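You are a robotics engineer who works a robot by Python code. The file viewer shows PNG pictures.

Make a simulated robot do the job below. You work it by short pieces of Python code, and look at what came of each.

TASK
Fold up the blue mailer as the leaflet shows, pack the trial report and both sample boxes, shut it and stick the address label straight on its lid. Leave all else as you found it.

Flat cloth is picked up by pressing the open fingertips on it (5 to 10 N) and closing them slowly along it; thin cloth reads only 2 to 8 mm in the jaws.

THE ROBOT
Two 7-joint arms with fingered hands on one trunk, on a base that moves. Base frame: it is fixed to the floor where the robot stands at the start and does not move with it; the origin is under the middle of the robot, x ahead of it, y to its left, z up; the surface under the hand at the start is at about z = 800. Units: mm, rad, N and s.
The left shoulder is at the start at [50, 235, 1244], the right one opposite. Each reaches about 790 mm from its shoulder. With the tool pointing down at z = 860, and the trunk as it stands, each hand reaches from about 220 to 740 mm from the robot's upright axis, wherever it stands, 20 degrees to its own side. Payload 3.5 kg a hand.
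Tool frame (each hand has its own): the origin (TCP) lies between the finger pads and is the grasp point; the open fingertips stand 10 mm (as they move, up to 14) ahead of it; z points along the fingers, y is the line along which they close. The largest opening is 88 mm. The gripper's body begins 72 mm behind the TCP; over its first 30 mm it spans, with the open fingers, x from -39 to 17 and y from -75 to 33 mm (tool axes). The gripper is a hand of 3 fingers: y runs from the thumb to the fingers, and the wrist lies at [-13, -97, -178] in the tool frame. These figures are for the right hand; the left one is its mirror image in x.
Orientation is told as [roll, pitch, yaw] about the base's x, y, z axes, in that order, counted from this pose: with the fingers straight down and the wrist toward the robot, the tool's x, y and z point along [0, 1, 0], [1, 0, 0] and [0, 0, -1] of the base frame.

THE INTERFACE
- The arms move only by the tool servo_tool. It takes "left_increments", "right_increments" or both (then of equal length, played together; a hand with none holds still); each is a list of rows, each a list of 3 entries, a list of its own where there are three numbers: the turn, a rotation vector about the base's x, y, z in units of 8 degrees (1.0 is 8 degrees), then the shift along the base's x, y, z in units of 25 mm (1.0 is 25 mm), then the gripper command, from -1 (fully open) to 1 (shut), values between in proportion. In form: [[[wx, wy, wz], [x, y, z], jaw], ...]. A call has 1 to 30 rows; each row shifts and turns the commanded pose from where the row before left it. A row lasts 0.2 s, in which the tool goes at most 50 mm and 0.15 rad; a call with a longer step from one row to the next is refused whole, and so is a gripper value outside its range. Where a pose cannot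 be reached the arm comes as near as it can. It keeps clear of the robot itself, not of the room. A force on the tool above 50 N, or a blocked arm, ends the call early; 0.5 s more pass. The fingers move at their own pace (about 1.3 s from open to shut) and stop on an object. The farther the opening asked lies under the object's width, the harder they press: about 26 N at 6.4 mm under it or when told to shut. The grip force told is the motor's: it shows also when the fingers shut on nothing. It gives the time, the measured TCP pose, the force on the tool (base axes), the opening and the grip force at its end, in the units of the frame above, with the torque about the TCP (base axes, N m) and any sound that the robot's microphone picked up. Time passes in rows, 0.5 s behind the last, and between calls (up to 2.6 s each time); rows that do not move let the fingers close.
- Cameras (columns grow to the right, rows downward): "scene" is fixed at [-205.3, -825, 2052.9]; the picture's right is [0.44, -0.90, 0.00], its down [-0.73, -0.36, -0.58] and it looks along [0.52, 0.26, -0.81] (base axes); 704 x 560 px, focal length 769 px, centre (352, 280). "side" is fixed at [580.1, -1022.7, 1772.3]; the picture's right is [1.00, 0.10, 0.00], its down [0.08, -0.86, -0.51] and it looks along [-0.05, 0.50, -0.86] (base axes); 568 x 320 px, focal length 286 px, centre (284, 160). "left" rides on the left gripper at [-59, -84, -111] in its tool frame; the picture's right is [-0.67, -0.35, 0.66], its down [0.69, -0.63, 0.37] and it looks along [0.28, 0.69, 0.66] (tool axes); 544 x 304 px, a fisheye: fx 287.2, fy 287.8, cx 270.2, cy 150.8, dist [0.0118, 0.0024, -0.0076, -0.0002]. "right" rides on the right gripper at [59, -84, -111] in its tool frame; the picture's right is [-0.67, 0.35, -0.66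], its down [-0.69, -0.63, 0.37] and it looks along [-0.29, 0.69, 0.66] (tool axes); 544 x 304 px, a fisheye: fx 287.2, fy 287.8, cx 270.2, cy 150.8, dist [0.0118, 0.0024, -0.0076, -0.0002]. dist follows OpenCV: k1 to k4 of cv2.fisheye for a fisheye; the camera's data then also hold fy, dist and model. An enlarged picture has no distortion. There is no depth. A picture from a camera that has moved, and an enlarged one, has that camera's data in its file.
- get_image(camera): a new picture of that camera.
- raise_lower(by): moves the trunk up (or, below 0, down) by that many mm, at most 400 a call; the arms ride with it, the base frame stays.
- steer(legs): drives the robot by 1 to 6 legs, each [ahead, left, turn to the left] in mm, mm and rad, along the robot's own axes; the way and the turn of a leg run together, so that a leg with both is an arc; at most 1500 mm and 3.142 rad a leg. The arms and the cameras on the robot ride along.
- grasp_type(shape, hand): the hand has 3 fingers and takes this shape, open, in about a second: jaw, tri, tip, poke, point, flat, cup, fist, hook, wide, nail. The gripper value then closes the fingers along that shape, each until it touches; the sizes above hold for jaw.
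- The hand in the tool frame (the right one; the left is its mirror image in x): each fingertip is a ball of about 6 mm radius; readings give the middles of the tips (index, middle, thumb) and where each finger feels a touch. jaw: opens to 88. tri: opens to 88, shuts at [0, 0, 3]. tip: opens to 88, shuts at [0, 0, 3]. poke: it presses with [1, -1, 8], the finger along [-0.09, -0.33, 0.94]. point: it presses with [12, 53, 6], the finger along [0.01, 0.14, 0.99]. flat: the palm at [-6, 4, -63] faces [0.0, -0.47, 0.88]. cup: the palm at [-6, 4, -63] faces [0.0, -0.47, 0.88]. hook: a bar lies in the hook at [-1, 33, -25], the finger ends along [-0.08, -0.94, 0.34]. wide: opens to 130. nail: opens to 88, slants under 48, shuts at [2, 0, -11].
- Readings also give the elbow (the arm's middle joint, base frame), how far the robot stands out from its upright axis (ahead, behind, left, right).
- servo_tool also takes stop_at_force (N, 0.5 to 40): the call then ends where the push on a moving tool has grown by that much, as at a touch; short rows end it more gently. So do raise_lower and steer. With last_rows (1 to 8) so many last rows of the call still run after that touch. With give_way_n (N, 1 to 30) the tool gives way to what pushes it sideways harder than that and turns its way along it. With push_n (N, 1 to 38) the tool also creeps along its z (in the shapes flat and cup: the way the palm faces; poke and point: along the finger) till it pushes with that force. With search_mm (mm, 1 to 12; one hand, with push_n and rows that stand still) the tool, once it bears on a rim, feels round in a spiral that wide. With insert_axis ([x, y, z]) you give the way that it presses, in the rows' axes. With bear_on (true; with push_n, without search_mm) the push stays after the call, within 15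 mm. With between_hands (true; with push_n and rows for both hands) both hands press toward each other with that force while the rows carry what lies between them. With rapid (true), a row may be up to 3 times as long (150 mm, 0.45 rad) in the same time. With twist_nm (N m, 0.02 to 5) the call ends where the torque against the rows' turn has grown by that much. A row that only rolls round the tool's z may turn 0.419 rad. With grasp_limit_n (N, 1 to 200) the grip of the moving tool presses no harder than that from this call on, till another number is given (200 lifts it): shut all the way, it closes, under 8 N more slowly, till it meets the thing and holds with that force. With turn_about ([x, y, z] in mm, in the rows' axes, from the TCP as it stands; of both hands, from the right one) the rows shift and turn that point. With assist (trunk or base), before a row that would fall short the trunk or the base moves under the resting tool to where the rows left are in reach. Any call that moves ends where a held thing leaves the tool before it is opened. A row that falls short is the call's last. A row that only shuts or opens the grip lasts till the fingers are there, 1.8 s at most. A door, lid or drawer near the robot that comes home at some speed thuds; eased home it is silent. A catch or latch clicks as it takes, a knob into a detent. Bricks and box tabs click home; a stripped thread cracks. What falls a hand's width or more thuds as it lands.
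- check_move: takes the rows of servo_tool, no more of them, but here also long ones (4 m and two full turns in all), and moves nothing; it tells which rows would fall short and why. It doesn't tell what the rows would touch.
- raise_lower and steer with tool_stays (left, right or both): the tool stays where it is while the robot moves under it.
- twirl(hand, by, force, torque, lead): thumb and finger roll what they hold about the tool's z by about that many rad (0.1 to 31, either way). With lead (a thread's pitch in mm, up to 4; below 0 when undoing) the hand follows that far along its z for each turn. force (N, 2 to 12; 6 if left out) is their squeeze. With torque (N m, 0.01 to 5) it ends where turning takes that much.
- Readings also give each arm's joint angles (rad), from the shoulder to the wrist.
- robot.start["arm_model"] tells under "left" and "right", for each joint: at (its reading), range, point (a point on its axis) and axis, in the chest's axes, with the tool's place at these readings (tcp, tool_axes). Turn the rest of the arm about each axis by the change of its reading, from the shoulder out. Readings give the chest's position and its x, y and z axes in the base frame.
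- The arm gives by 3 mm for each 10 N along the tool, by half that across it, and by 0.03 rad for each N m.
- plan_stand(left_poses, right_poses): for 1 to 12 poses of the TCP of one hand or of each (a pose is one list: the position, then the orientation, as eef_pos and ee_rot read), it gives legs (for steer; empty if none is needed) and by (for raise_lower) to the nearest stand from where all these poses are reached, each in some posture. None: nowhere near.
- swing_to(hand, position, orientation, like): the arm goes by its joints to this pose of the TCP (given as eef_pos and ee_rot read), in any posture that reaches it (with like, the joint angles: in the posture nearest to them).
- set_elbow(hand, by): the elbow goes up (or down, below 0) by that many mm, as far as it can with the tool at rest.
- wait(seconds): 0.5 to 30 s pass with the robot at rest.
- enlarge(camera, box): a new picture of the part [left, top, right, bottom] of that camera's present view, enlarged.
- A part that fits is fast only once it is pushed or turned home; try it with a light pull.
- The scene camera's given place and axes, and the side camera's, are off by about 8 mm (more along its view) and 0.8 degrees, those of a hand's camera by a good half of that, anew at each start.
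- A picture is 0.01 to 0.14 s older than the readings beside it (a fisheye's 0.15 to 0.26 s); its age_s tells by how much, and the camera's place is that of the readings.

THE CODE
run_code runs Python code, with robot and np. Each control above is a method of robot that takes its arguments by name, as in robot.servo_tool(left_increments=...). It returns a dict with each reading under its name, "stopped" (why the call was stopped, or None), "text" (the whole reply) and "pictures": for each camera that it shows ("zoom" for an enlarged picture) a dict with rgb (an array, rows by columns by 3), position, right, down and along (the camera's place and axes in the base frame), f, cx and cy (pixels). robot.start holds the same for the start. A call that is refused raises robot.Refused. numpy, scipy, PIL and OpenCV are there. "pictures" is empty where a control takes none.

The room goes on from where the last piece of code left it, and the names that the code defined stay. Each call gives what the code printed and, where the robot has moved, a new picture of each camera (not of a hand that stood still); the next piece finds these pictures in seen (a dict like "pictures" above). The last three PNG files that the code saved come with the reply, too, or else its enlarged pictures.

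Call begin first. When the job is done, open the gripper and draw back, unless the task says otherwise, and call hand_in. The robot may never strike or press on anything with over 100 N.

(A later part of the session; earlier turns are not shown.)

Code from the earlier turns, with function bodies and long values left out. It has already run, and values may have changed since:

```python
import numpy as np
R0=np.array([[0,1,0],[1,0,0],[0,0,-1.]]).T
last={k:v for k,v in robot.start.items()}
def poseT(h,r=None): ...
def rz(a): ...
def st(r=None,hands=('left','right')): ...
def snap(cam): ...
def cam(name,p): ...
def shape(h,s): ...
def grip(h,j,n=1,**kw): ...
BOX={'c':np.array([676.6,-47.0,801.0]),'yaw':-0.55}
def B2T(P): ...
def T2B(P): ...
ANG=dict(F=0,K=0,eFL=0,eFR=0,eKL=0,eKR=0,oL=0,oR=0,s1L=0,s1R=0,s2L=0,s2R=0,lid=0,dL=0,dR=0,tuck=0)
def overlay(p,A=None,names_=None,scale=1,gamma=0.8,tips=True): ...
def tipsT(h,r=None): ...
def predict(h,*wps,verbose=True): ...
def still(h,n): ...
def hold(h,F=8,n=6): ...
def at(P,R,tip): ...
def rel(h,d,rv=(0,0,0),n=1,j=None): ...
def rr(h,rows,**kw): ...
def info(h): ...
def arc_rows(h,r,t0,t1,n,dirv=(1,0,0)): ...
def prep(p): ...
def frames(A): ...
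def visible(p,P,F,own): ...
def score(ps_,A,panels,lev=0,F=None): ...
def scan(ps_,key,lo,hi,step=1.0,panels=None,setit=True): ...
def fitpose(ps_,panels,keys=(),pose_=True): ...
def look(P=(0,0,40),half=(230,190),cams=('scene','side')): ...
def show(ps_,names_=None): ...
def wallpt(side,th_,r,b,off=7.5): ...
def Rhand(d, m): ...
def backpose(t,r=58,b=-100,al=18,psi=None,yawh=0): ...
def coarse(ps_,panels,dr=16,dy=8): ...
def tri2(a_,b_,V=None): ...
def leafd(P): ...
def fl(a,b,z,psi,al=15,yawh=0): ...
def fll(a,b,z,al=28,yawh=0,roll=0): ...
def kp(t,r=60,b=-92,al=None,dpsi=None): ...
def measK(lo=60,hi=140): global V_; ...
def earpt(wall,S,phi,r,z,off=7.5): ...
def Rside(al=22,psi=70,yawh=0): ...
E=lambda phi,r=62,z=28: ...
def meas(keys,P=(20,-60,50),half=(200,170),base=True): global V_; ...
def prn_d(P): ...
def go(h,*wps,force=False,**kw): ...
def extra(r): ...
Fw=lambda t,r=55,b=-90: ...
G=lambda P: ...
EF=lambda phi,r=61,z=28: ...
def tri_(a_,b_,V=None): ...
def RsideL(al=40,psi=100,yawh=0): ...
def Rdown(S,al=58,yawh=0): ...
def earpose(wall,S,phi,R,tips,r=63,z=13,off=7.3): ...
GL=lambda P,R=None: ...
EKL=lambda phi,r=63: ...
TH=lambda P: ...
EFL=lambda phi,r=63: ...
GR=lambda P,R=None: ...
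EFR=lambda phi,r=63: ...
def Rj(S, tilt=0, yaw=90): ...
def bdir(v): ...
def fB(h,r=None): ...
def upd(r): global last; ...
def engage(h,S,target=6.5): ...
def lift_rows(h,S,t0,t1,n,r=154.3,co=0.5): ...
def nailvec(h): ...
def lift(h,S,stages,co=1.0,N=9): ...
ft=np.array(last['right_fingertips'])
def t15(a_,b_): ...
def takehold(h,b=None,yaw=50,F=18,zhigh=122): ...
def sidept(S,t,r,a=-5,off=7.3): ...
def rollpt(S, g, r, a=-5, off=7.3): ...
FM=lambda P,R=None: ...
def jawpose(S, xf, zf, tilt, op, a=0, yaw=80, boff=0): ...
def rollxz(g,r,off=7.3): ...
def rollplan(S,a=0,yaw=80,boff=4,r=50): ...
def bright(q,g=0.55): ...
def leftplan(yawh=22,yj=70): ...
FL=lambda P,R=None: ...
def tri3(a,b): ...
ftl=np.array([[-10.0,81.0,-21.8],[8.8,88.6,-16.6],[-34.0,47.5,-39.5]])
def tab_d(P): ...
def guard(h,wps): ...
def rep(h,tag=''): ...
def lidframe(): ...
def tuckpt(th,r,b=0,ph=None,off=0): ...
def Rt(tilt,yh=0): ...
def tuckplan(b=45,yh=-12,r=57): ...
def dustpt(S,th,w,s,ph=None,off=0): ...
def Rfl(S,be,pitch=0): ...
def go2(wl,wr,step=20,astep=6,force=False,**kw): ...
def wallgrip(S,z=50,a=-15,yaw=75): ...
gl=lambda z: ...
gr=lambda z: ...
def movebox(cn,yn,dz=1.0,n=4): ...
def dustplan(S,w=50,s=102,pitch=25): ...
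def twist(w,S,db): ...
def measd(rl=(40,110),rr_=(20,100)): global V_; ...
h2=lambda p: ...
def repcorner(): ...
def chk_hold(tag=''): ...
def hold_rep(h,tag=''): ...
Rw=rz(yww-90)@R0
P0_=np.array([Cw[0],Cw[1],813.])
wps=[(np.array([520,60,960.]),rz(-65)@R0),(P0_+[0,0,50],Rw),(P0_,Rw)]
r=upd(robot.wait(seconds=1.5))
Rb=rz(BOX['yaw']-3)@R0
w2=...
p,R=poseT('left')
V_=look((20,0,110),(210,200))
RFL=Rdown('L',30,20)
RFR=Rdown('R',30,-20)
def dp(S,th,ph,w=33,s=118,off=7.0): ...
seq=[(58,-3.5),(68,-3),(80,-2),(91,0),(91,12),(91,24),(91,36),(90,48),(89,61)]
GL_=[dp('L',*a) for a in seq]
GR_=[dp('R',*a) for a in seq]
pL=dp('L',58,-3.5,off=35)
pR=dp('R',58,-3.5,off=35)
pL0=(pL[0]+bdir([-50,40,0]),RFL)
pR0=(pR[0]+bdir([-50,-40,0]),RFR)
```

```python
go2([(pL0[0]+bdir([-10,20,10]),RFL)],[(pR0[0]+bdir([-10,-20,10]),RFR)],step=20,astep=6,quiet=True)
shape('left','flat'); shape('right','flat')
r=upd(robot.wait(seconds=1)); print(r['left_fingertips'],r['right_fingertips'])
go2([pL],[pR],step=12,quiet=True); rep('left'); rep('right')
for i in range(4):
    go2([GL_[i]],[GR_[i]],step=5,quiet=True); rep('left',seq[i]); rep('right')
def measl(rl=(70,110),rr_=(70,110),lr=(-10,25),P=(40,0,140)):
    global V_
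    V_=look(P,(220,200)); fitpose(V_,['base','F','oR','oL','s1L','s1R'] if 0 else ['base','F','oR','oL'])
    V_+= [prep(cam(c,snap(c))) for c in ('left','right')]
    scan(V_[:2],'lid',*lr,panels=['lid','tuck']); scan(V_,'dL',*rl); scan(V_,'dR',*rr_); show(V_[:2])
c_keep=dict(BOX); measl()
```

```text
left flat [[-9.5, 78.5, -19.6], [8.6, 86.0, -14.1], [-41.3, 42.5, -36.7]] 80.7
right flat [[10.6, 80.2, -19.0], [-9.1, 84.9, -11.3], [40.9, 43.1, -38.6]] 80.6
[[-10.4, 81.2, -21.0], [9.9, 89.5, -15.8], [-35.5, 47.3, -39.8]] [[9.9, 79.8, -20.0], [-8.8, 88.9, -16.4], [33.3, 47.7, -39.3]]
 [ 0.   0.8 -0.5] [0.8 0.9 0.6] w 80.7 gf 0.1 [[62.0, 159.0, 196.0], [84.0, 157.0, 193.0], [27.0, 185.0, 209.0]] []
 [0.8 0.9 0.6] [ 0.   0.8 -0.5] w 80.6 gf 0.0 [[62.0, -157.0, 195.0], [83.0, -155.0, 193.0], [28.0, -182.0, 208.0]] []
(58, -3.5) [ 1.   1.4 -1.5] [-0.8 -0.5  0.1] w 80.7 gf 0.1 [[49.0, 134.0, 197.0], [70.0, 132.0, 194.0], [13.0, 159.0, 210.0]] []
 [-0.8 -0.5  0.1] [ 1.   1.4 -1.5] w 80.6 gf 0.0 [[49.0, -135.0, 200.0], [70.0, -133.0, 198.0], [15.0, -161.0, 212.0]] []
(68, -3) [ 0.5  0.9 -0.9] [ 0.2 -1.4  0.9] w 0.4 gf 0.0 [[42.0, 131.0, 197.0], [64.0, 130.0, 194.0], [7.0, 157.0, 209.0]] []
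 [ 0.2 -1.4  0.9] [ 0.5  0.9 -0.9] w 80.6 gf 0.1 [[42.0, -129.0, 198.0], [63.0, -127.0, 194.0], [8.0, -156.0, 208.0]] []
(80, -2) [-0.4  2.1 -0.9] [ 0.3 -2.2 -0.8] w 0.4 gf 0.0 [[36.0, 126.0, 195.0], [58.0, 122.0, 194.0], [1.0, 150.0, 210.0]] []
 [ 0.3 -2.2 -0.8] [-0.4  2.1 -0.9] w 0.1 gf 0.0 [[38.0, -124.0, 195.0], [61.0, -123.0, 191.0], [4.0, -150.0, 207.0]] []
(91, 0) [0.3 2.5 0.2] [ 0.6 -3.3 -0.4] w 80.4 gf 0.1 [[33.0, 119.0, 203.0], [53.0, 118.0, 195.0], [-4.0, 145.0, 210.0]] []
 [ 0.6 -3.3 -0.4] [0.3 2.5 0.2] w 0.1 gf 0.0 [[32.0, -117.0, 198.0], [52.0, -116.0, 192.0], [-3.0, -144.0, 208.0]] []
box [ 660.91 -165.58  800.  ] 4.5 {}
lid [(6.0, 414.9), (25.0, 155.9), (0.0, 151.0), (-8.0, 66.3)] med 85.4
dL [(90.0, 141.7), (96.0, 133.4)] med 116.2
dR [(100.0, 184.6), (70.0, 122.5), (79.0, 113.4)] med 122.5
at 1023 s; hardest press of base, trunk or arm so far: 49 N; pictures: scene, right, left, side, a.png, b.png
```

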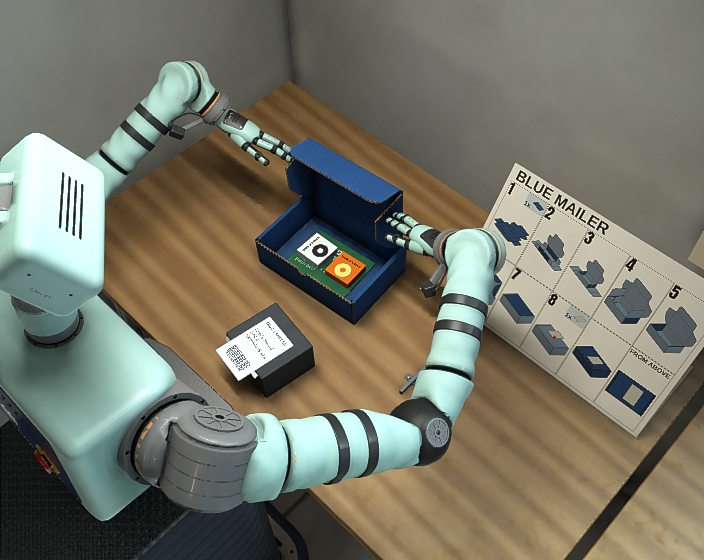

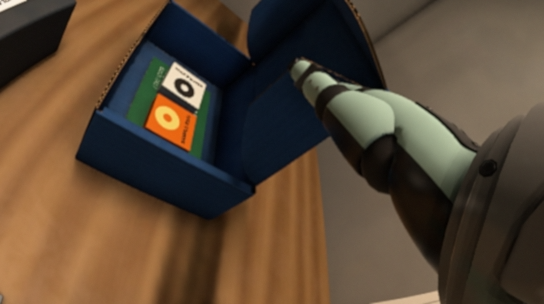

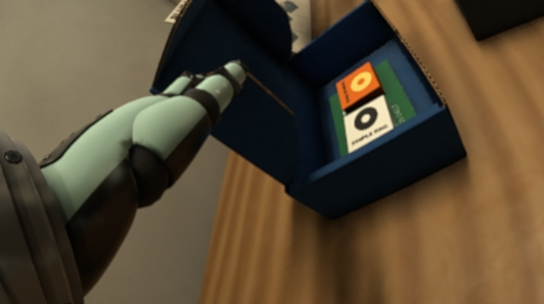

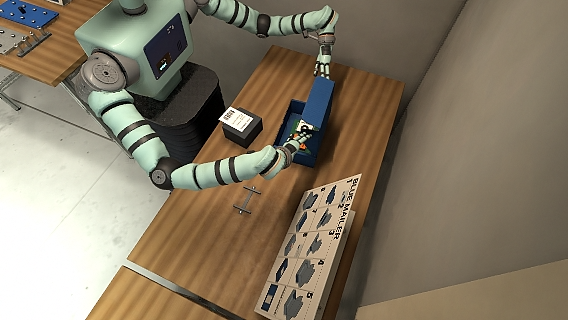

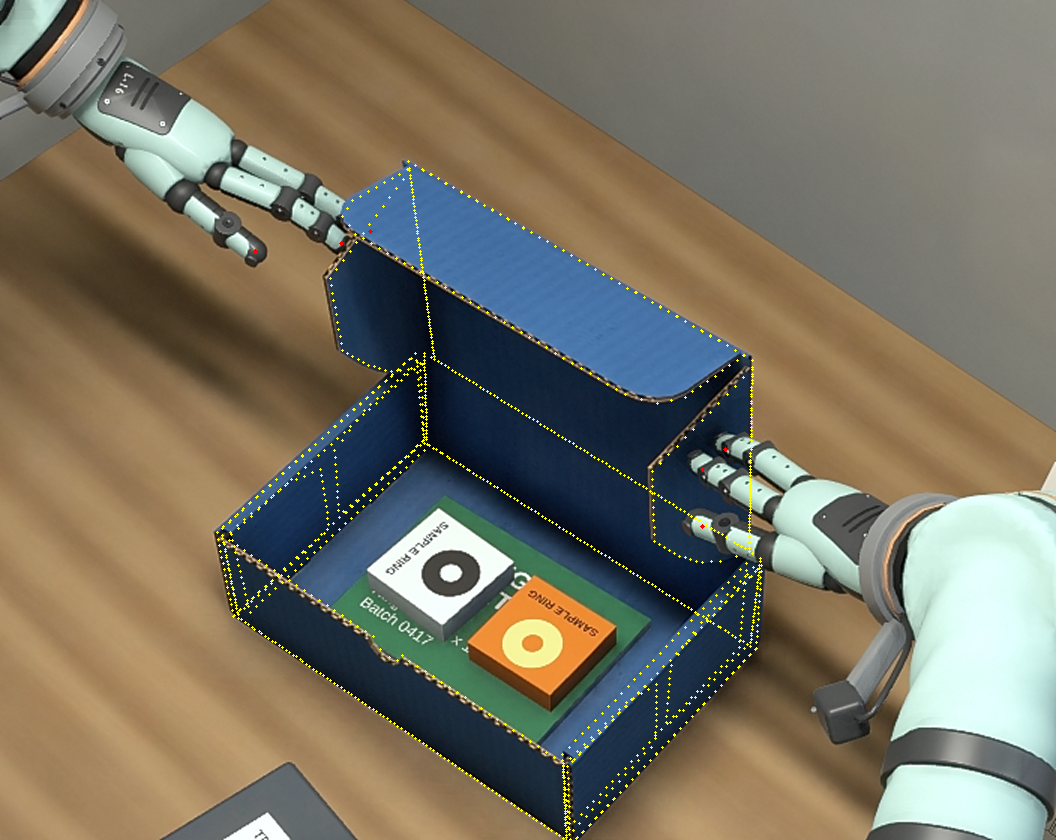

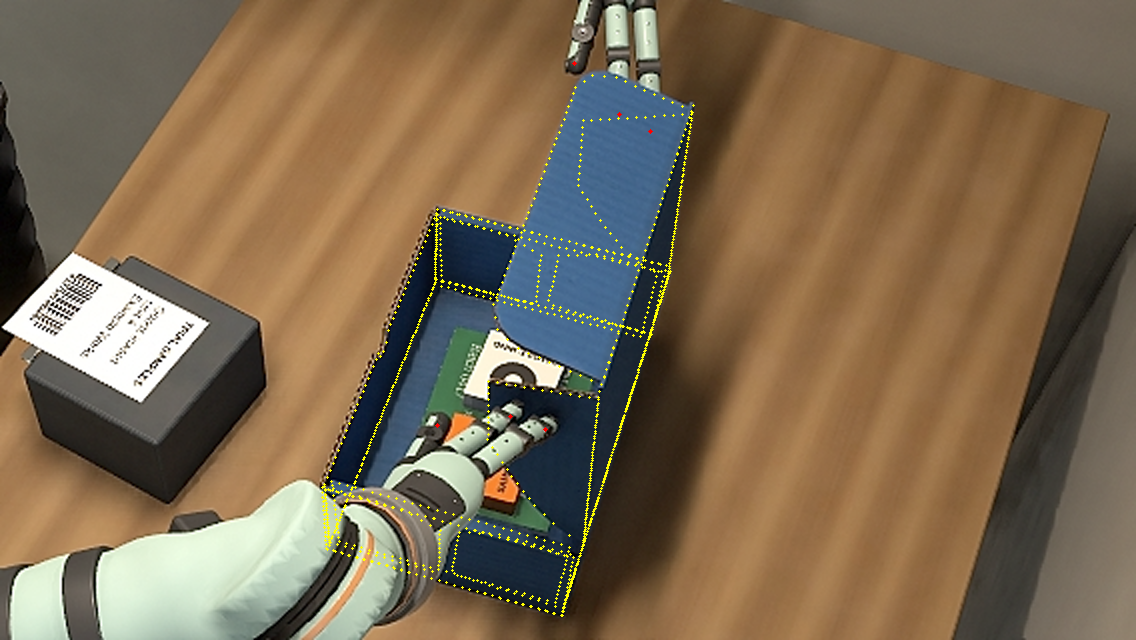

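```python
oL_=bdir([0,-2.5,0]); oR_=bdir([0,-3.5,0])
sh=lambda w,o:(w[0]+o,w[1])
for i in (3,4,5):
    go2([sh(GL_[i],oL_)],[sh(GR_[i],oR_)],step=4,quiet=True); rep('left',seq[i]); rep('right')
ANG['K']=89; ANG['dL']=ANG['dR']=90
measl((75,105),(75,105),(5,40),(30,0,130))
```

```text
(91, 0) [0.6 3.8 1. ] [-0.2 -1.6 -1.2] w 80.4 gf 0.1 [[35.0, 117.0, 197.0], [57.0, 116.0, 194.0], [-1.0, 143.0, 208.0]] []
 [-0.2 -1.6 -1.2] [0.6 3.8 1. ] w 0.1 gf 0.0 [[33.0, -118.0, 198.0], [53.0, -115.0, 195.0], [-2.0, -144.0, 209.0]] []
(91, 12) [0.7 1.8 0.3] [ 0.4 -0.9  0.7] w 80.4 gf 0.1 [[3.0, 116.0, 187.0], [24.0, 116.0, 180.0], [-32.0, 142.0, 198.0]] []
 [ 0.4 -0.9  0.7] [0.7 1.8 0.3] w 0.1 gf 0.0 [[8.0, -119.0, 187.0], [27.0, -119.0, 182.0], [-27.0, -146.0, 198.0]] []
(91, 24) [ 0.8 -0.3  0.4] [ 0.9 -0.1  0. ] w 80.4 gf 0.1 [[-18.0, 116.0, 175.0], [2.0, 114.0, 170.0], [-53.0, 142.0, 186.0]] []
 [ 0.9 -0.1  0. ] [ 0.8 -0.3  0.4] w 0.1 gf 0.1 [[-17.0, -118.0, 172.0], [3.0, -117.0, 169.0], [-51.0, -145.0, 183.0]] []
box [ 660.8  -165.47  800.  ] 4.54 {}
lid [(17.0, 147.0), (26.0, 123.3), (5.0, 92.4), (38.0, 91.8)] med 73.1
dL [(91.0, 36.7), (84.0, 36.3), (77.0, 35.3)] med 35.1
dR [(92.0, 62.5), (76.0, 51.7)] med 53.5
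at 1028 s; hardest press of base, trunk or arm so far: 49 N; pictures: scene, right, left, side, a.png, b.png
```

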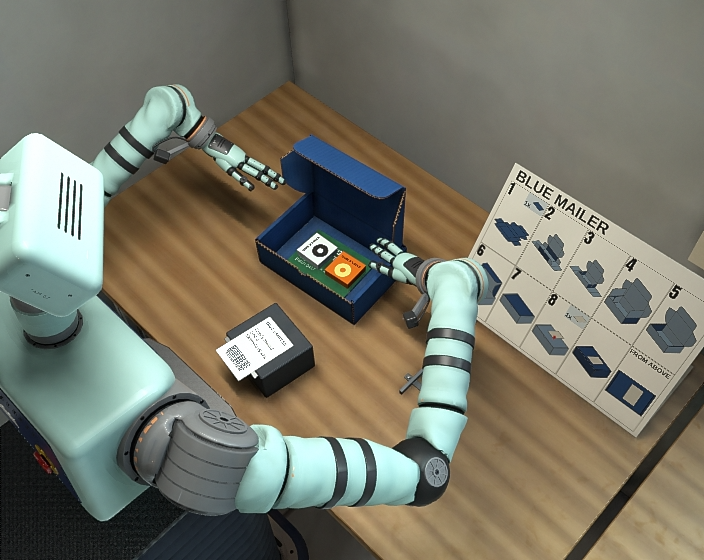

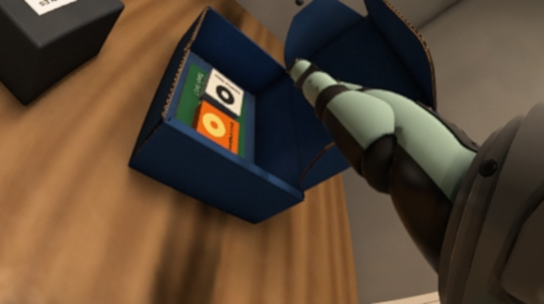

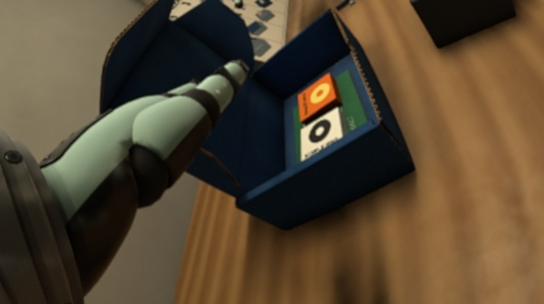

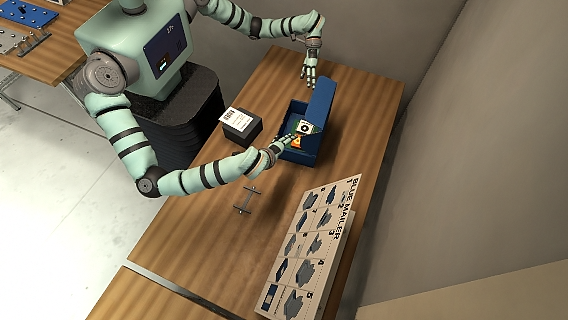

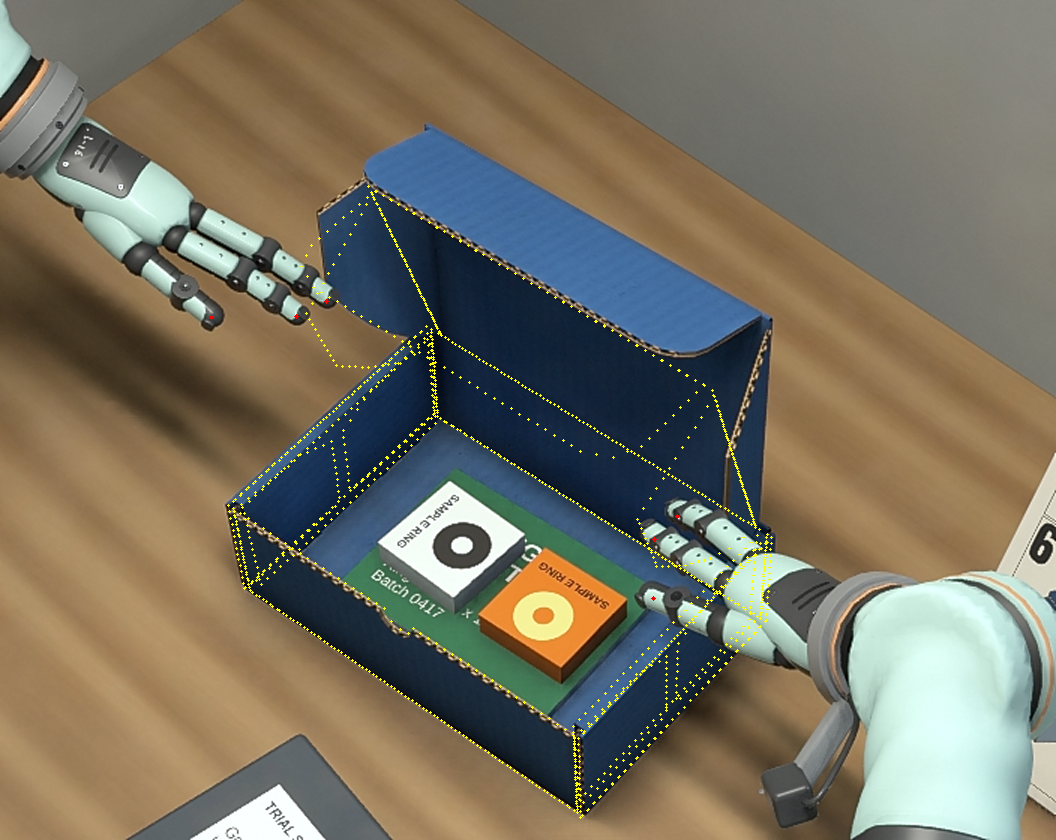

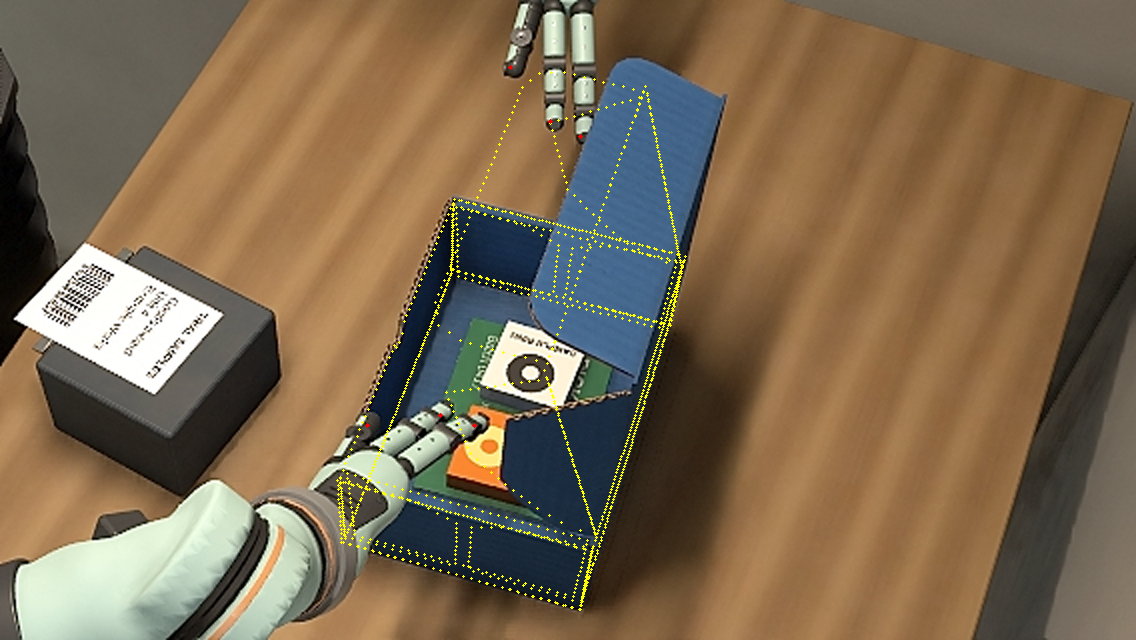

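```python
BOX['c']=np.array([661,-166.3,800.]); BOX['yaw']=4.5; ANG.update(K=86.5,lid=0,dL=66,dR=68)
pl,_=poseT('left'); pr,_=poseT('right')
go2([(pl+bdir([-15,70,15]),RFL)],[(pr+bdir([-15,-70,15]),RFR)],step=15,quiet=True)
shape('left','jaw'); shape('right','jaw')
def lidgrip(S,ph,th=90,w=45,s=116,inb=14,pitch=30,back=0,out=0,rho=None):
    sb=1 if S=='L' else -1; K=np.radians(np.interp(ph,[-3.5,22],[86.5,90])); H=np.array([80.5+74.5*np.cos(K),0,0.8+74.5*np.sin(K)])
    f=np.radians(ph); t=np.radians(th); d=np.array([-np.sin(f),0,np.cos(f)]); n=np.array([np.cos(f),0,np.sin(f)]); o=np.array([0,sb,0.])
    C=H+110.3*o+s*d
    Pt=C+w*(o*np.cos(t)-n*np.sin(t))+7*(o*np.sin(t)+n*np.cos(t)); Pf=C-inb*o+7*n
    y=Pf-Pt; L_=np.linalg.norm(y); y/=L_; z0=-o-(-o@y)*y; z0/=np.linalg.norm(z0); q=np.radians(pitch); z=z0*np.cos(q)-d*np.sin(q)
    R=rz(BOX['yaw'])@np.stack([np.cross(y,z),y,z],1); op=L_-12
    return (B2T((Pt+Pf)/2+back*n+out*o)-R@[0,0,5.5],R,float(1-op/44))
phs=(0,10,20,30,40,50,58)
LG=[lidgrip('L',a,pitch=30+a*0.25) for a in phs]; RG=[lidgrip('R',a,pitch=30+a*0.25) for a in phs]
aL=[lidgrip('L',-3.5,back=-40,out=85),lidgrip('L',-3.5,back=6,out=55),lidgrip('L',-3.5,back=5,out=0)]
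aR=[lidgrip('R',-3.5,back=-40,out=85),lidgrip('R',-3.5,back=6,out=55),lidgrip('R',-3.5,back=5,out=0)]
print(LG[0][2]); print(guard('left',aL+LG)); predict('left',*aL,LG[3],LG[-1]); print(guard('right',aR+RG)); predict('right',*aR,RG[3],RG[-1])
measl((55,80),(55,80),(-6,8),(30,0,130))
```

```text
left jaw [[-5.2, 50.3, 1.8], [8.8, 52.3, 2.9], [-9.8, -43.7, 3.4]] 83.3
right jaw [[5.8, 51.2, 1.9], [-9.3, 51.8, 3.3], [11.1, -42.4, 4.1]] 82.1
-0.0018249902554503539
[]
left err 0.000 elbow [ 360.  177. 1040.] wrist [ 642.  216. 1078.] q [ 0.75  0.73 -0.05  1.07  2.25 -1.66  0.56]
left err 0.000 elbow [ 407.  137. 1070.] wrist [ 690.  190. 1075.] q [ 0.96  0.63 -0.09  0.75  2.18 -1.66  0.43]
left err 0.001 elbow [ 407.  121. 1055.] wrist [ 693.  135. 1076.] q [ 0.94  0.57 -0.13  0.88  2.09 -1.54  0.5 ]
left err 0.000 elbow [293. 140. 956.] wrist [ 566.  114. 1039.] q [ 0.45  0.51  0.02  1.61  1.78 -1.17  0.07]
left err 0.001 elbow [209.  74. 902.] wrist [491.  96. 954.] q [ 0.18  0.22  0.15  1.74  1.8  -1.01 -0.77]
[]
right err 0.000 elbow [ 416. -589. 1078.] wrist [ 700. -543. 1080.] q [ 1.02  0.63 -0.52  0.92  2.37 -1.4   0.4 ]
right err 0.001 elbow [ 460. -501. 1129.] wrist [ 743. -509. 1077.] q [ 1.3   0.4  -0.51  0.3   2.41 -1.52  0.18]
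right err 0.000 elbow [ 455. -495. 1110.] wrist [ 738. -455. 1077.] q [ 1.25  0.36 -0.56  0.5   2.33 -1.35  0.26]
right err 0.000 elbow [ 363. -600. 1010.] wrist [ 609. -454. 1041.] q [ 0.75  0.59 -0.55  1.48  1.85 -0.74 -0.02]
right err 0.000 elbow [ 273. -568.  931.] wrist [ 532. -447.  955.] q [ 0.39  0.39 -0.37  1.62  1.84 -0.56 -0.88]
box [ 660.76 -165.61  800.  ] 4.49 {}
lid [(3.0, 449.5)] med 133.3
dL [(70.0, 150.7)] med 131.7
dR [(70.0, 201.7), (57.0, 164.5)] med 165.4
at 1031 s; hardest press of base, trunk or arm so far: 49 N; pictures: scene, right, left, side, a.png, b.png
```

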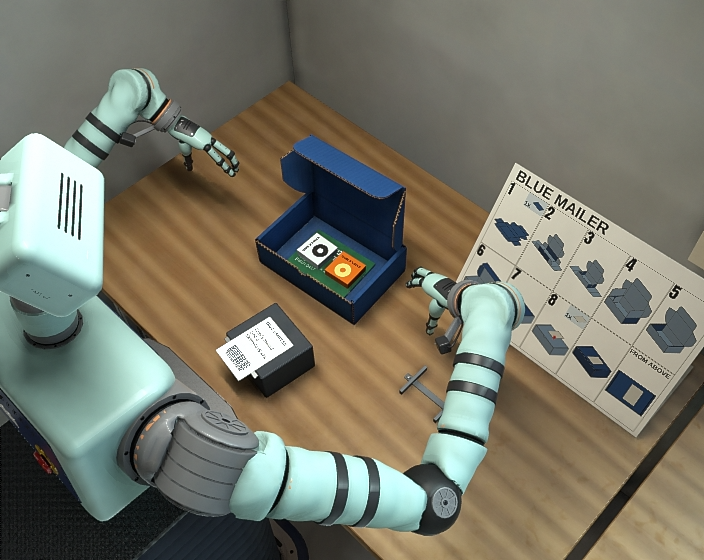

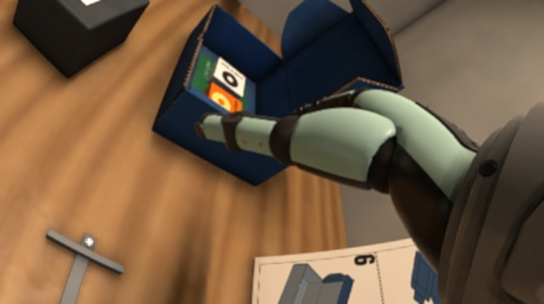

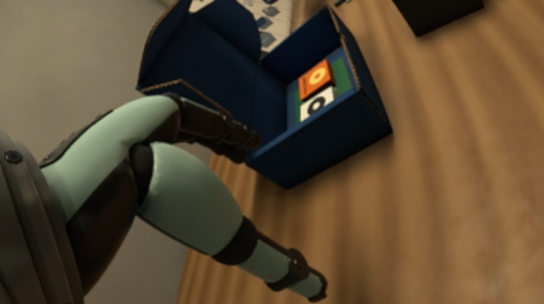

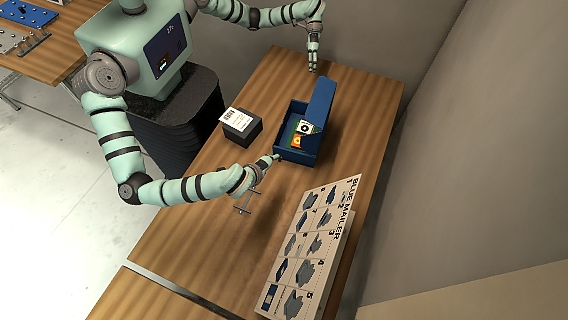

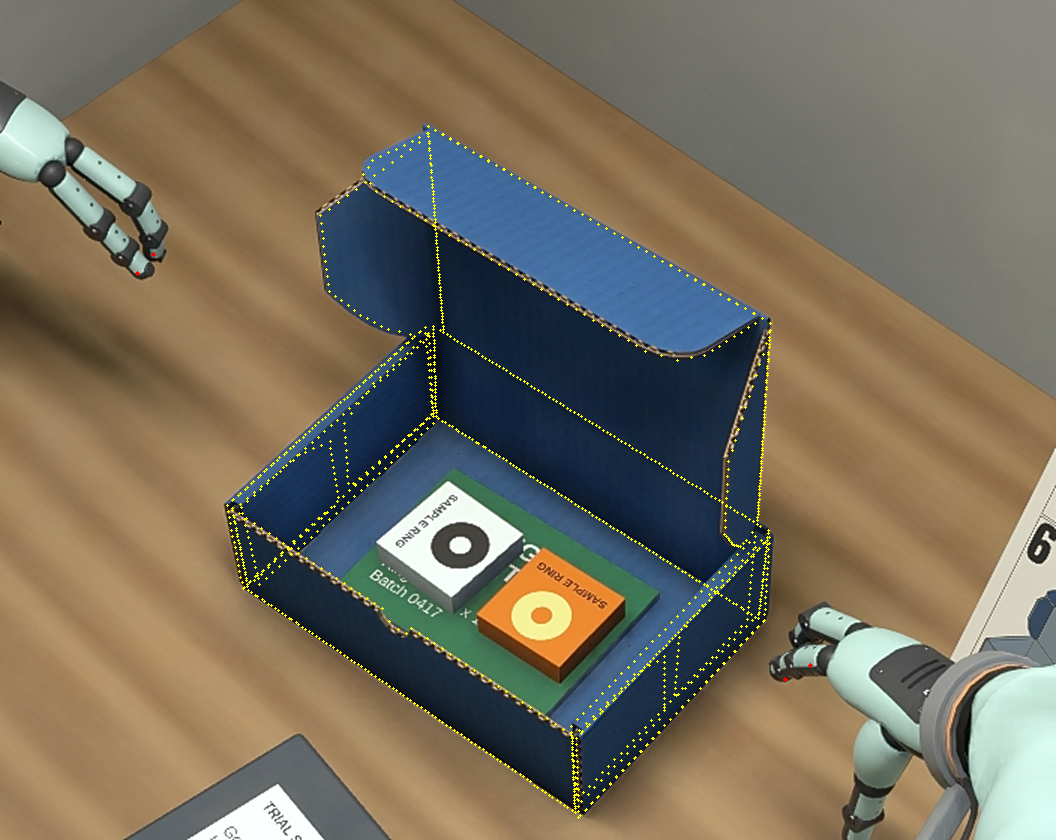

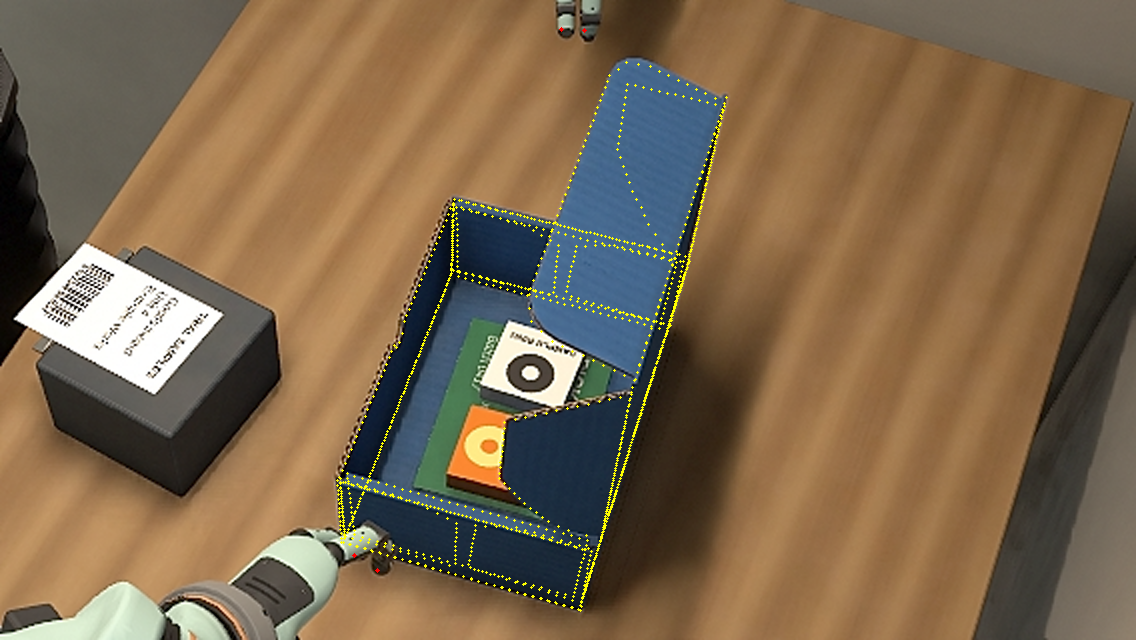

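```python
BOX['c']=np.array([661,-166.3,800.]); BOX['yaw']=4.5
aL=[lidgrip('L',-0.5,back=-40,out=85),lidgrip('L',-0.5,back=4,out=45),lidgrip('L',-0.5,back=4,out=20),lidgrip('L',-0.5,back=2,out=0)]
aR=[lidgrip('R',-0.5,back=-40,out=85),lidgrip('R',-0.5,back=4,out=45),lidgrip('R',-0.5,back=4,out=20),lidgrip('R',-0.5,back=2,out=0)]
go2(aL[:2],aR[:2],step=15,astep=5)
go2(aL[2:],aR[2:],step=4,quiet=True); rep('left'); rep('right'); print(last['left_touch'],last['right_touch'])
c_keep=dict(BOX); measl((75,105),(75,105),(-4,14),(30,0,130)); BOX.update(c_keep)
```

```text
L p [722.2  -4.3 993.7] rpy [-60.2   0.3 -17.9] F [ 0.6  0.5 -1. ] w 43.6 gf 0.1 elb [ 393.  140. 1053.] q [ 0.88  0.62 -0.06  0.9   2.15 -1.61  0.44]
R p [ 745.9 -315.6  995.9] rpy [60.3  0.7 26.5] F [-0.3  0.2  0.4] w 43.8 gf 0.2 elb [ 444. -534. 1095.] q [ 1.17  0.46 -0.5   0.63  2.33 -1.39  0.26]
 [ 0.1  0.9 -1.4] [ 0.2 -0.7 -0.8] w 44.0 gf 0.0 [[96.0, 97.0, 199.0], [98.0, 104.0, 187.0], [44.0, 122.0, 194.0]] []
 [ 0.2 -0.7 -0.8] [ 0.1  0.9 -1.4] w 43.6 gf 0.0 [[95.0, -97.0, 194.0], [97.0, -103.0, 183.0], [43.0, -120.0, 191.0]] []
[None, None, [-2.0, -32.0, 8.3]] [None, None, [3.1, -31.9, 8.5]]
box [ 660.67 -165.63  800.  ] 4.52 {}
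lid [(2.0, 396.7)] med 92.0
dL [(87.0, 124.2)] med 104.2
dR [(87.0, 182.2)] med 134.0
at 1039 s; hardest press of base, trunk or arm so far: 49 N; pictures: scene, right, left, side, a.png, b.png
```

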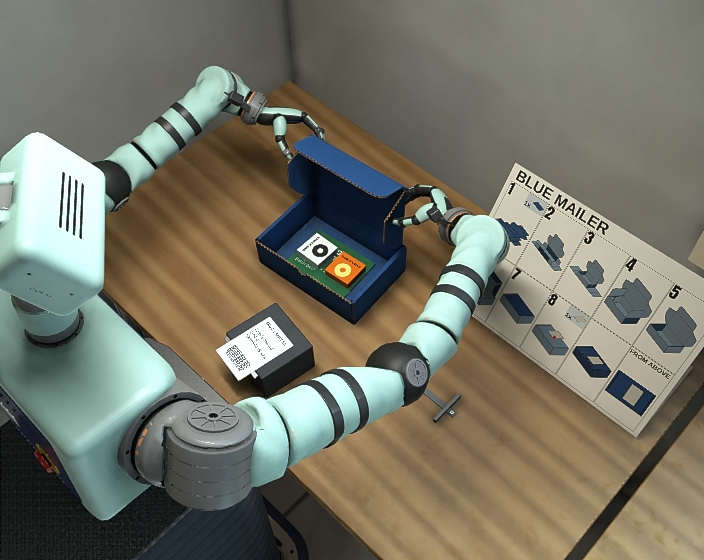

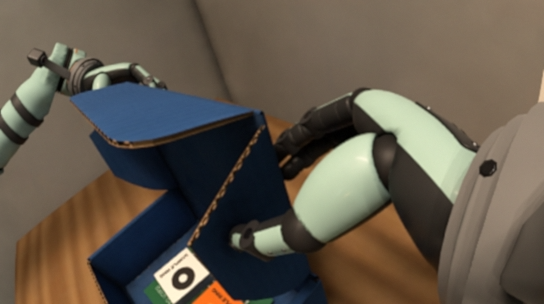

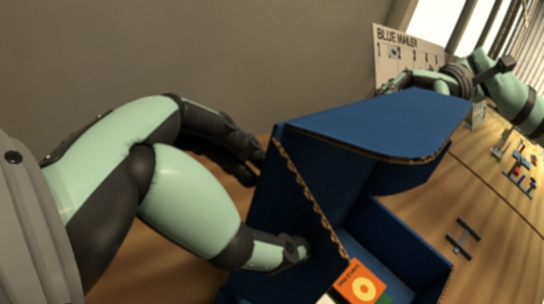

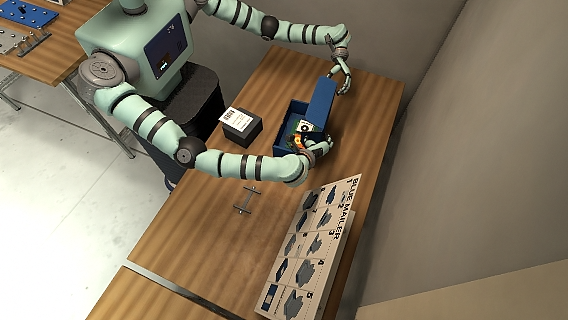

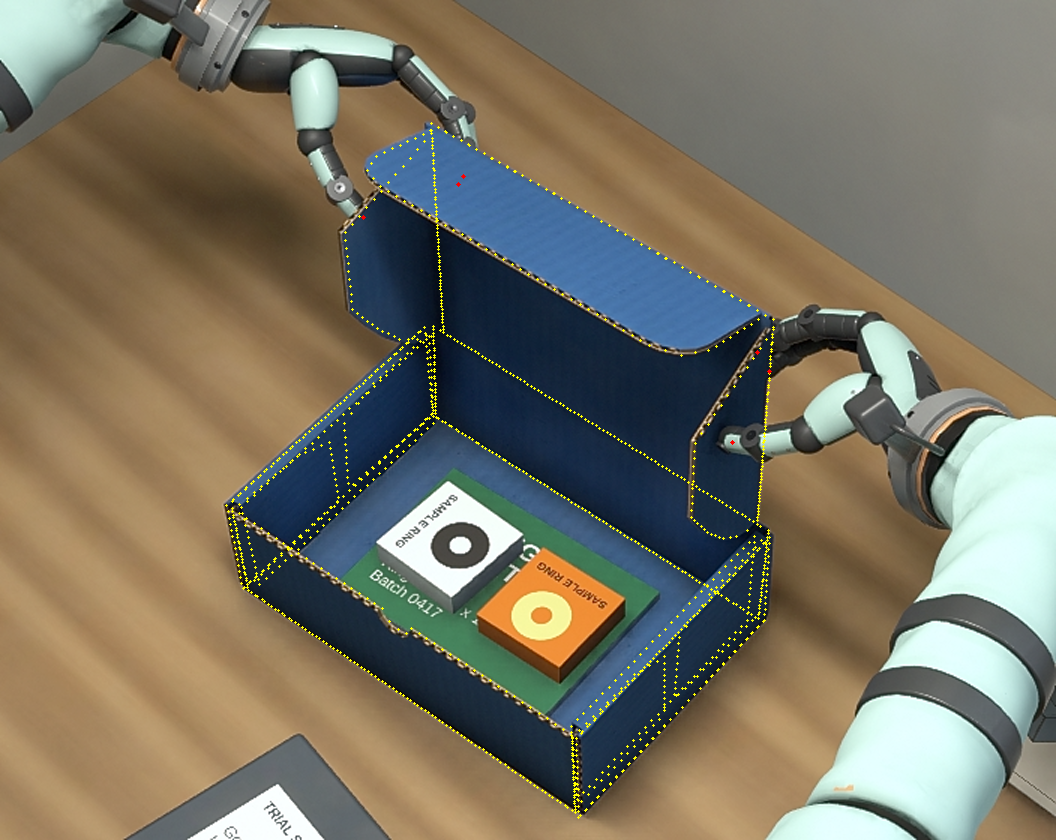

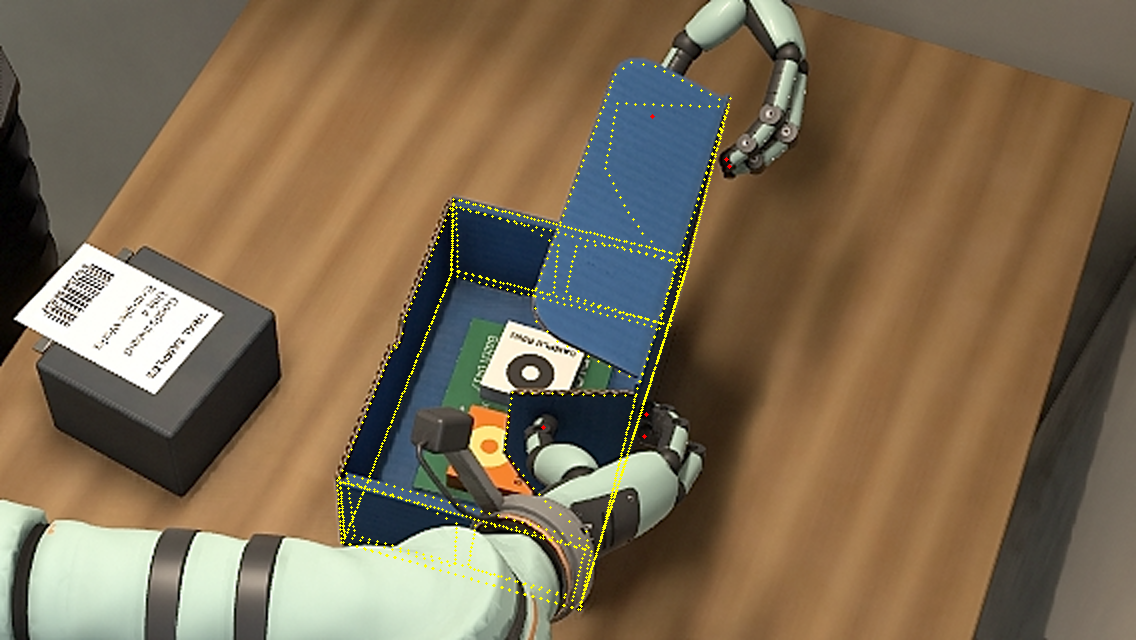

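```python
phs=(0,8,16,23,30,37,44,51,57)
LG=[lidgrip('L',a,pitch=30+a*0.25,out=-5) for a in phs]; RG=[lidgrip('R',a,pitch=30+a*0.25,out=-3.5) for a in phs]
for i in range(5):
    go2([LG[i]],[RG[i]],step=4.5,astep=3,quiet=True); rep('left',phs[i]); rep('right')
ANG['K']=89.5
measl((78,102),(78,102),(15,40),(20,0,120)); BOX.update(c_keep)
```

```text
0 [ 0.5  0.6 -0.1] [-0.3 -0.7 -0.5] w 43.5 gf 0.0 [[91.0, 91.0, 195.0], [94.0, 98.0, 183.0], [40.0, 115.0, 192.0]] []
 [-0.3 -0.7 -0.5] [ 0.5  0.6 -0.1] w 43.7 gf 0.1 [[92.0, -93.0, 198.0], [94.0, -99.0, 186.0], [39.0, -117.0, 192.0]] []
8 [-0.3  1.2  0.3] [ 1.8 -0.2  0.4] w 44.4 gf 0.0 [[72.0, 89.0, 197.0], [77.0, 96.0, 186.0], [21.0, 115.0, 186.0]] []
 [ 1.8 -0.2  0.4] [-0.3  1.2  0.3] w 44.0 gf 0.0 [[72.0, -91.0, 197.0], [76.0, -98.0, 186.0], [21.0, -116.0, 187.0]] []
16 [-0.6  1.4  0.2] [ 0.5 -1.5  2.2] w 43.6 gf 0.0 [[54.0, 93.0, 195.0], [60.0, 100.0, 185.0], [7.0, 116.0, 178.0]] []
 [ 0.5 -1.5  2.2] [-0.6  1.4  0.2] w 44.2 gf 0.2 [[55.0, -92.0, 195.0], [60.0, -99.0, 185.0], [6.0, -117.0, 176.0]] []
23 [ 1.1  1.9 -0.1] [0.9 0.6 0.5] w 44.4 gf 0.1 [[39.0, 90.0, 189.0], [46.0, 99.0, 180.0], [-7.0, 116.0, 165.0]] []
 [0.9 0.6 0.5] [ 1.1  1.9 -0.1] w 43.6 gf 0.1 [[39.0, -91.0, 188.0], [46.0, -100.0, 180.0], [-7.0, -117.0, 166.0]] []
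30 [1.1 0.9 0.6] [ 1.5 -1.1  0.2] w 44.3 gf 0.1 [[26.0, 90.0, 184.0], [33.0, 98.0, 176.0], [-18.0, 115.0, 155.0]] []
 [ 1.5 -1.1  0.2] [1.1 0.9 0.6] w 43.5 gf 0.2 [[26.0, -93.0, 185.0], [34.0, -101.0, 177.0], [-18.0, -118.0, 156.0]] []
box [ 659.04 -166.07  800.  ] 4.37 {}
lid [(29.0, 406.5)] med 85.6
dL [(94.0, 95.1)] med 87.0
dR [(91.0, 188.3)] med 151.9
at 1045 s; hardest press of base, trunk or arm so far: 49 N; pictures: scene, right, left, side, a.png, b.png
```

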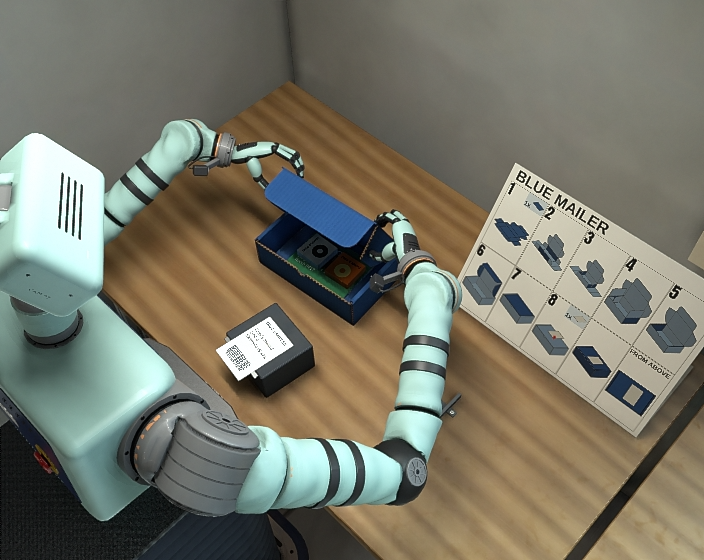

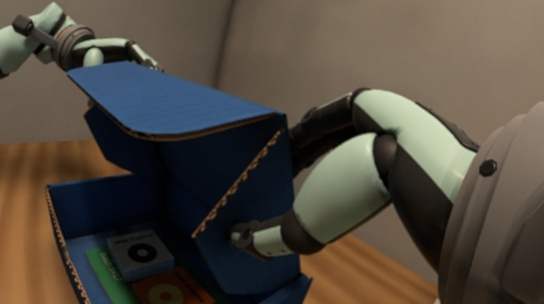

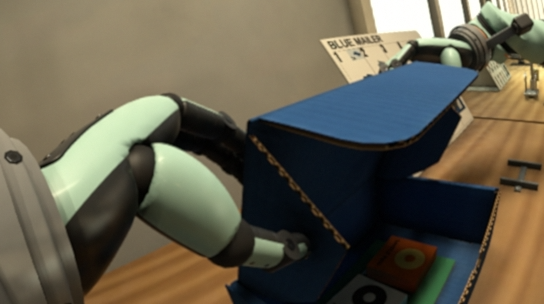

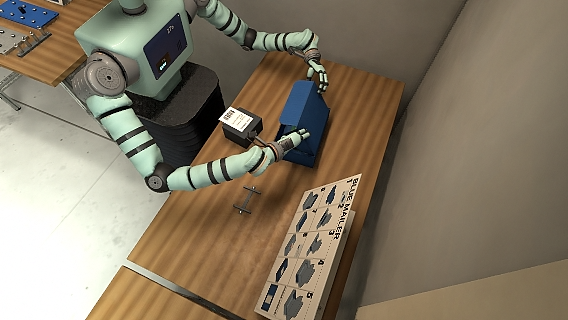

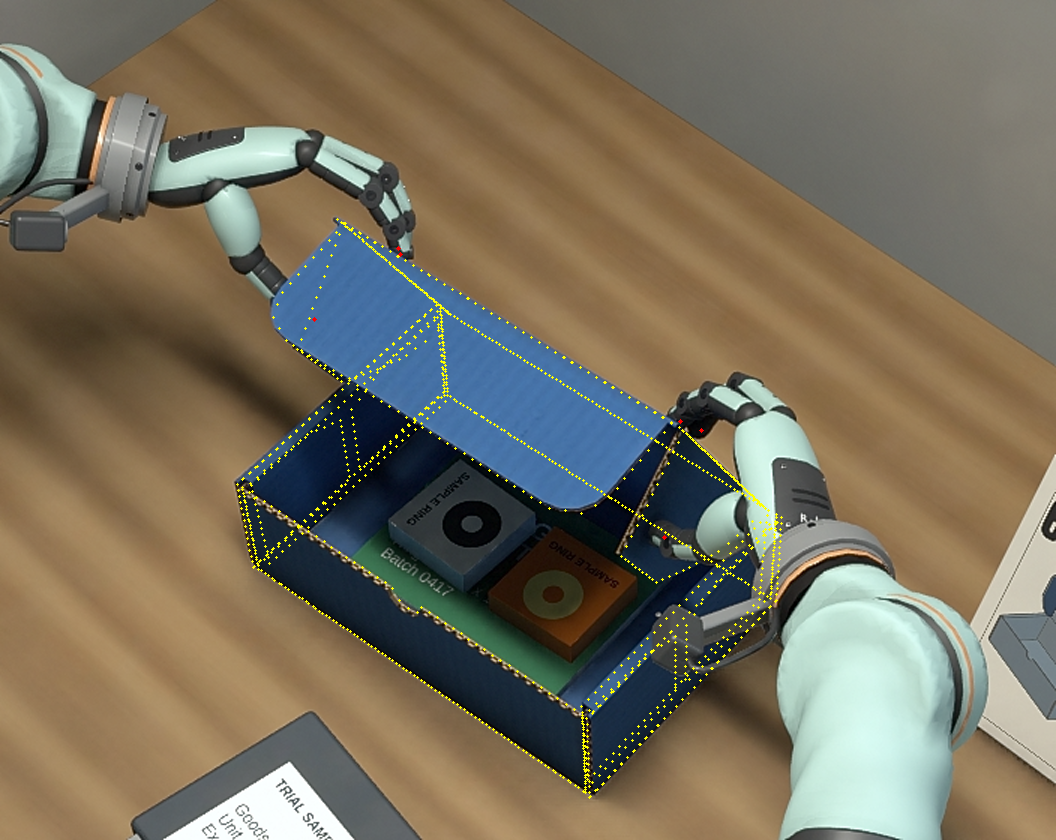

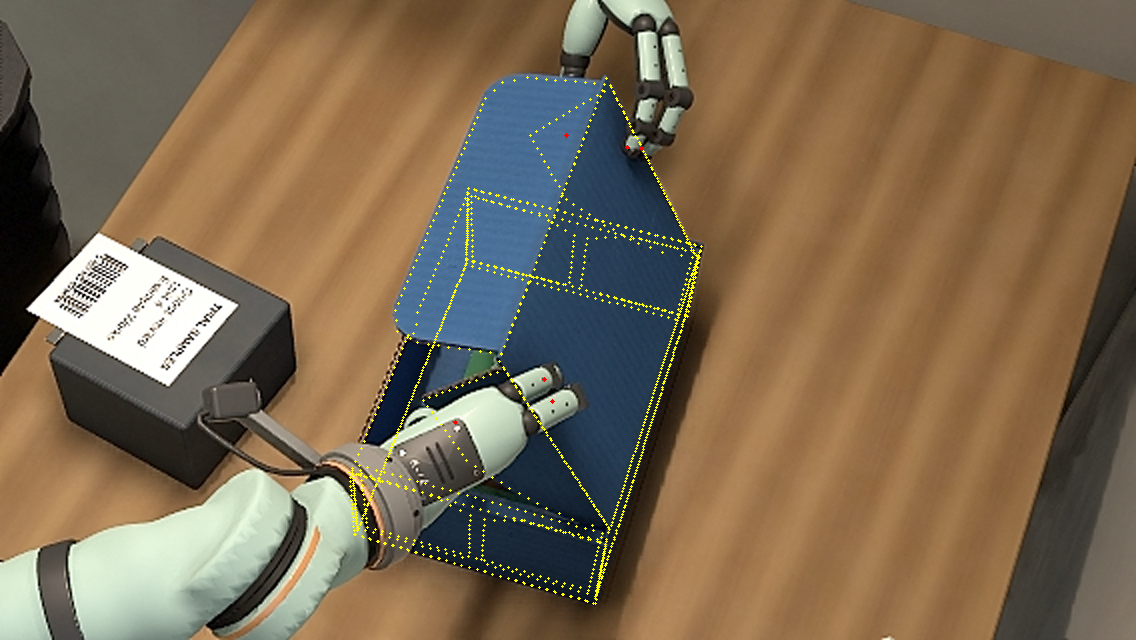

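```python
for i in range(5,9):
    go2([LG[i]],[RG[i]],step=4.5,astep=3,quiet=True); rep('left',phs[i]); rep('right')
ANG['K']=90
measl((78,102),(78,102),(40,65),(0,0,100)); c_now=dict(BOX); BOX.update(c_keep); st()
```

```text
37 [0.5 1.3 0. ] [ 0.5 -1.9  1.2] w 44.4 gf 0.2 [[14.0, 90.0, 175.0], [22.0, 98.0, 169.0], [-26.0, 114.0, 141.0]] []
 [ 0.5 -1.9  1.2] [0.5 1.3 0. ] w 43.6 gf 0.1 [[14.0, -90.0, 176.0], [22.0, -99.0, 169.0], [-27.0, -115.0, 142.0]] []
44 [1.6 1.  0.3] [ 0.2 -1.7  1.1] w 43.8 gf 0.0 [[1.0, 92.0, 167.0], [11.0, 100.0, 162.0], [-33.0, 117.0, 128.0]] []
 [ 0.2 -1.7  1.1] [1.6 1.  0.3] w 43.7 gf 0.1 [[2.0, -90.0, 168.0], [11.0, -98.0, 162.0], [-32.0, -115.0, 130.0]] []
51 [-0.4  2.6  0.4] [ 1.5 -0.7  0.7] w 43.9 gf 0.1 [[-12.0, 89.0, 157.0], [-2.0, 99.0, 154.0], [-42.0, 114.0, 116.0]] []
 [ 1.5 -0.7  0.7] [-0.4  2.6  0.4] w 43.7 gf 0.1 [[-10.0, -92.0, 157.0], [-1.0, -100.0, 153.0], [-41.0, -116.0, 115.0]] []
57 [-1.5  0.2  0.7] [ 1.  -0.8  1.9] w 43.8 gf 0.0 [[-17.0, 89.0, 146.0], [-6.0, 98.0, 144.0], [-42.0, 113.0, 101.0]] []
 [ 1.  -0.8  1.9] [-1.5  0.2  0.7] w 43.6 gf 0.0 [[-18.0, -92.0, 148.0], [-9.0, -101.0, 145.0], [-44.0, -118.0, 103.0]] []
box [ 658.59 -167.15  800.  ] 4.85 {}
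lid [(56.0, 352.1)] med 198.0
dL [(96.0, 105.6), (78.0, 72.8)] med 96.1
dR [(98.0, 127.3), (78.0, 74.0)] med 96.3
L p [624.9 -64.3 925.5] rpy [-15.3 -50.9 -32.4] F [-1.5  0.1  0.7] w 43.8 gf 0.0 elb [211.  65. 903.] q [ 0.19  0.2   0.16  1.74  1.77 -1.03 -0.73]
R p [ 638.9 -276.7  926.6] rpy [ 16.4 -51.6  40.5] F [ 1.1 -0.7  1.9] w 43.6 gf 0.0 elb [ 270. -564.  926.] q [ 0.39  0.36 -0.34  1.61  1.8  -0.59 -0.84]
at 1050 s; hardest press of base, trunk or arm so far: 49 N; pictures: scene, right, left, side, a.png, b.png
```

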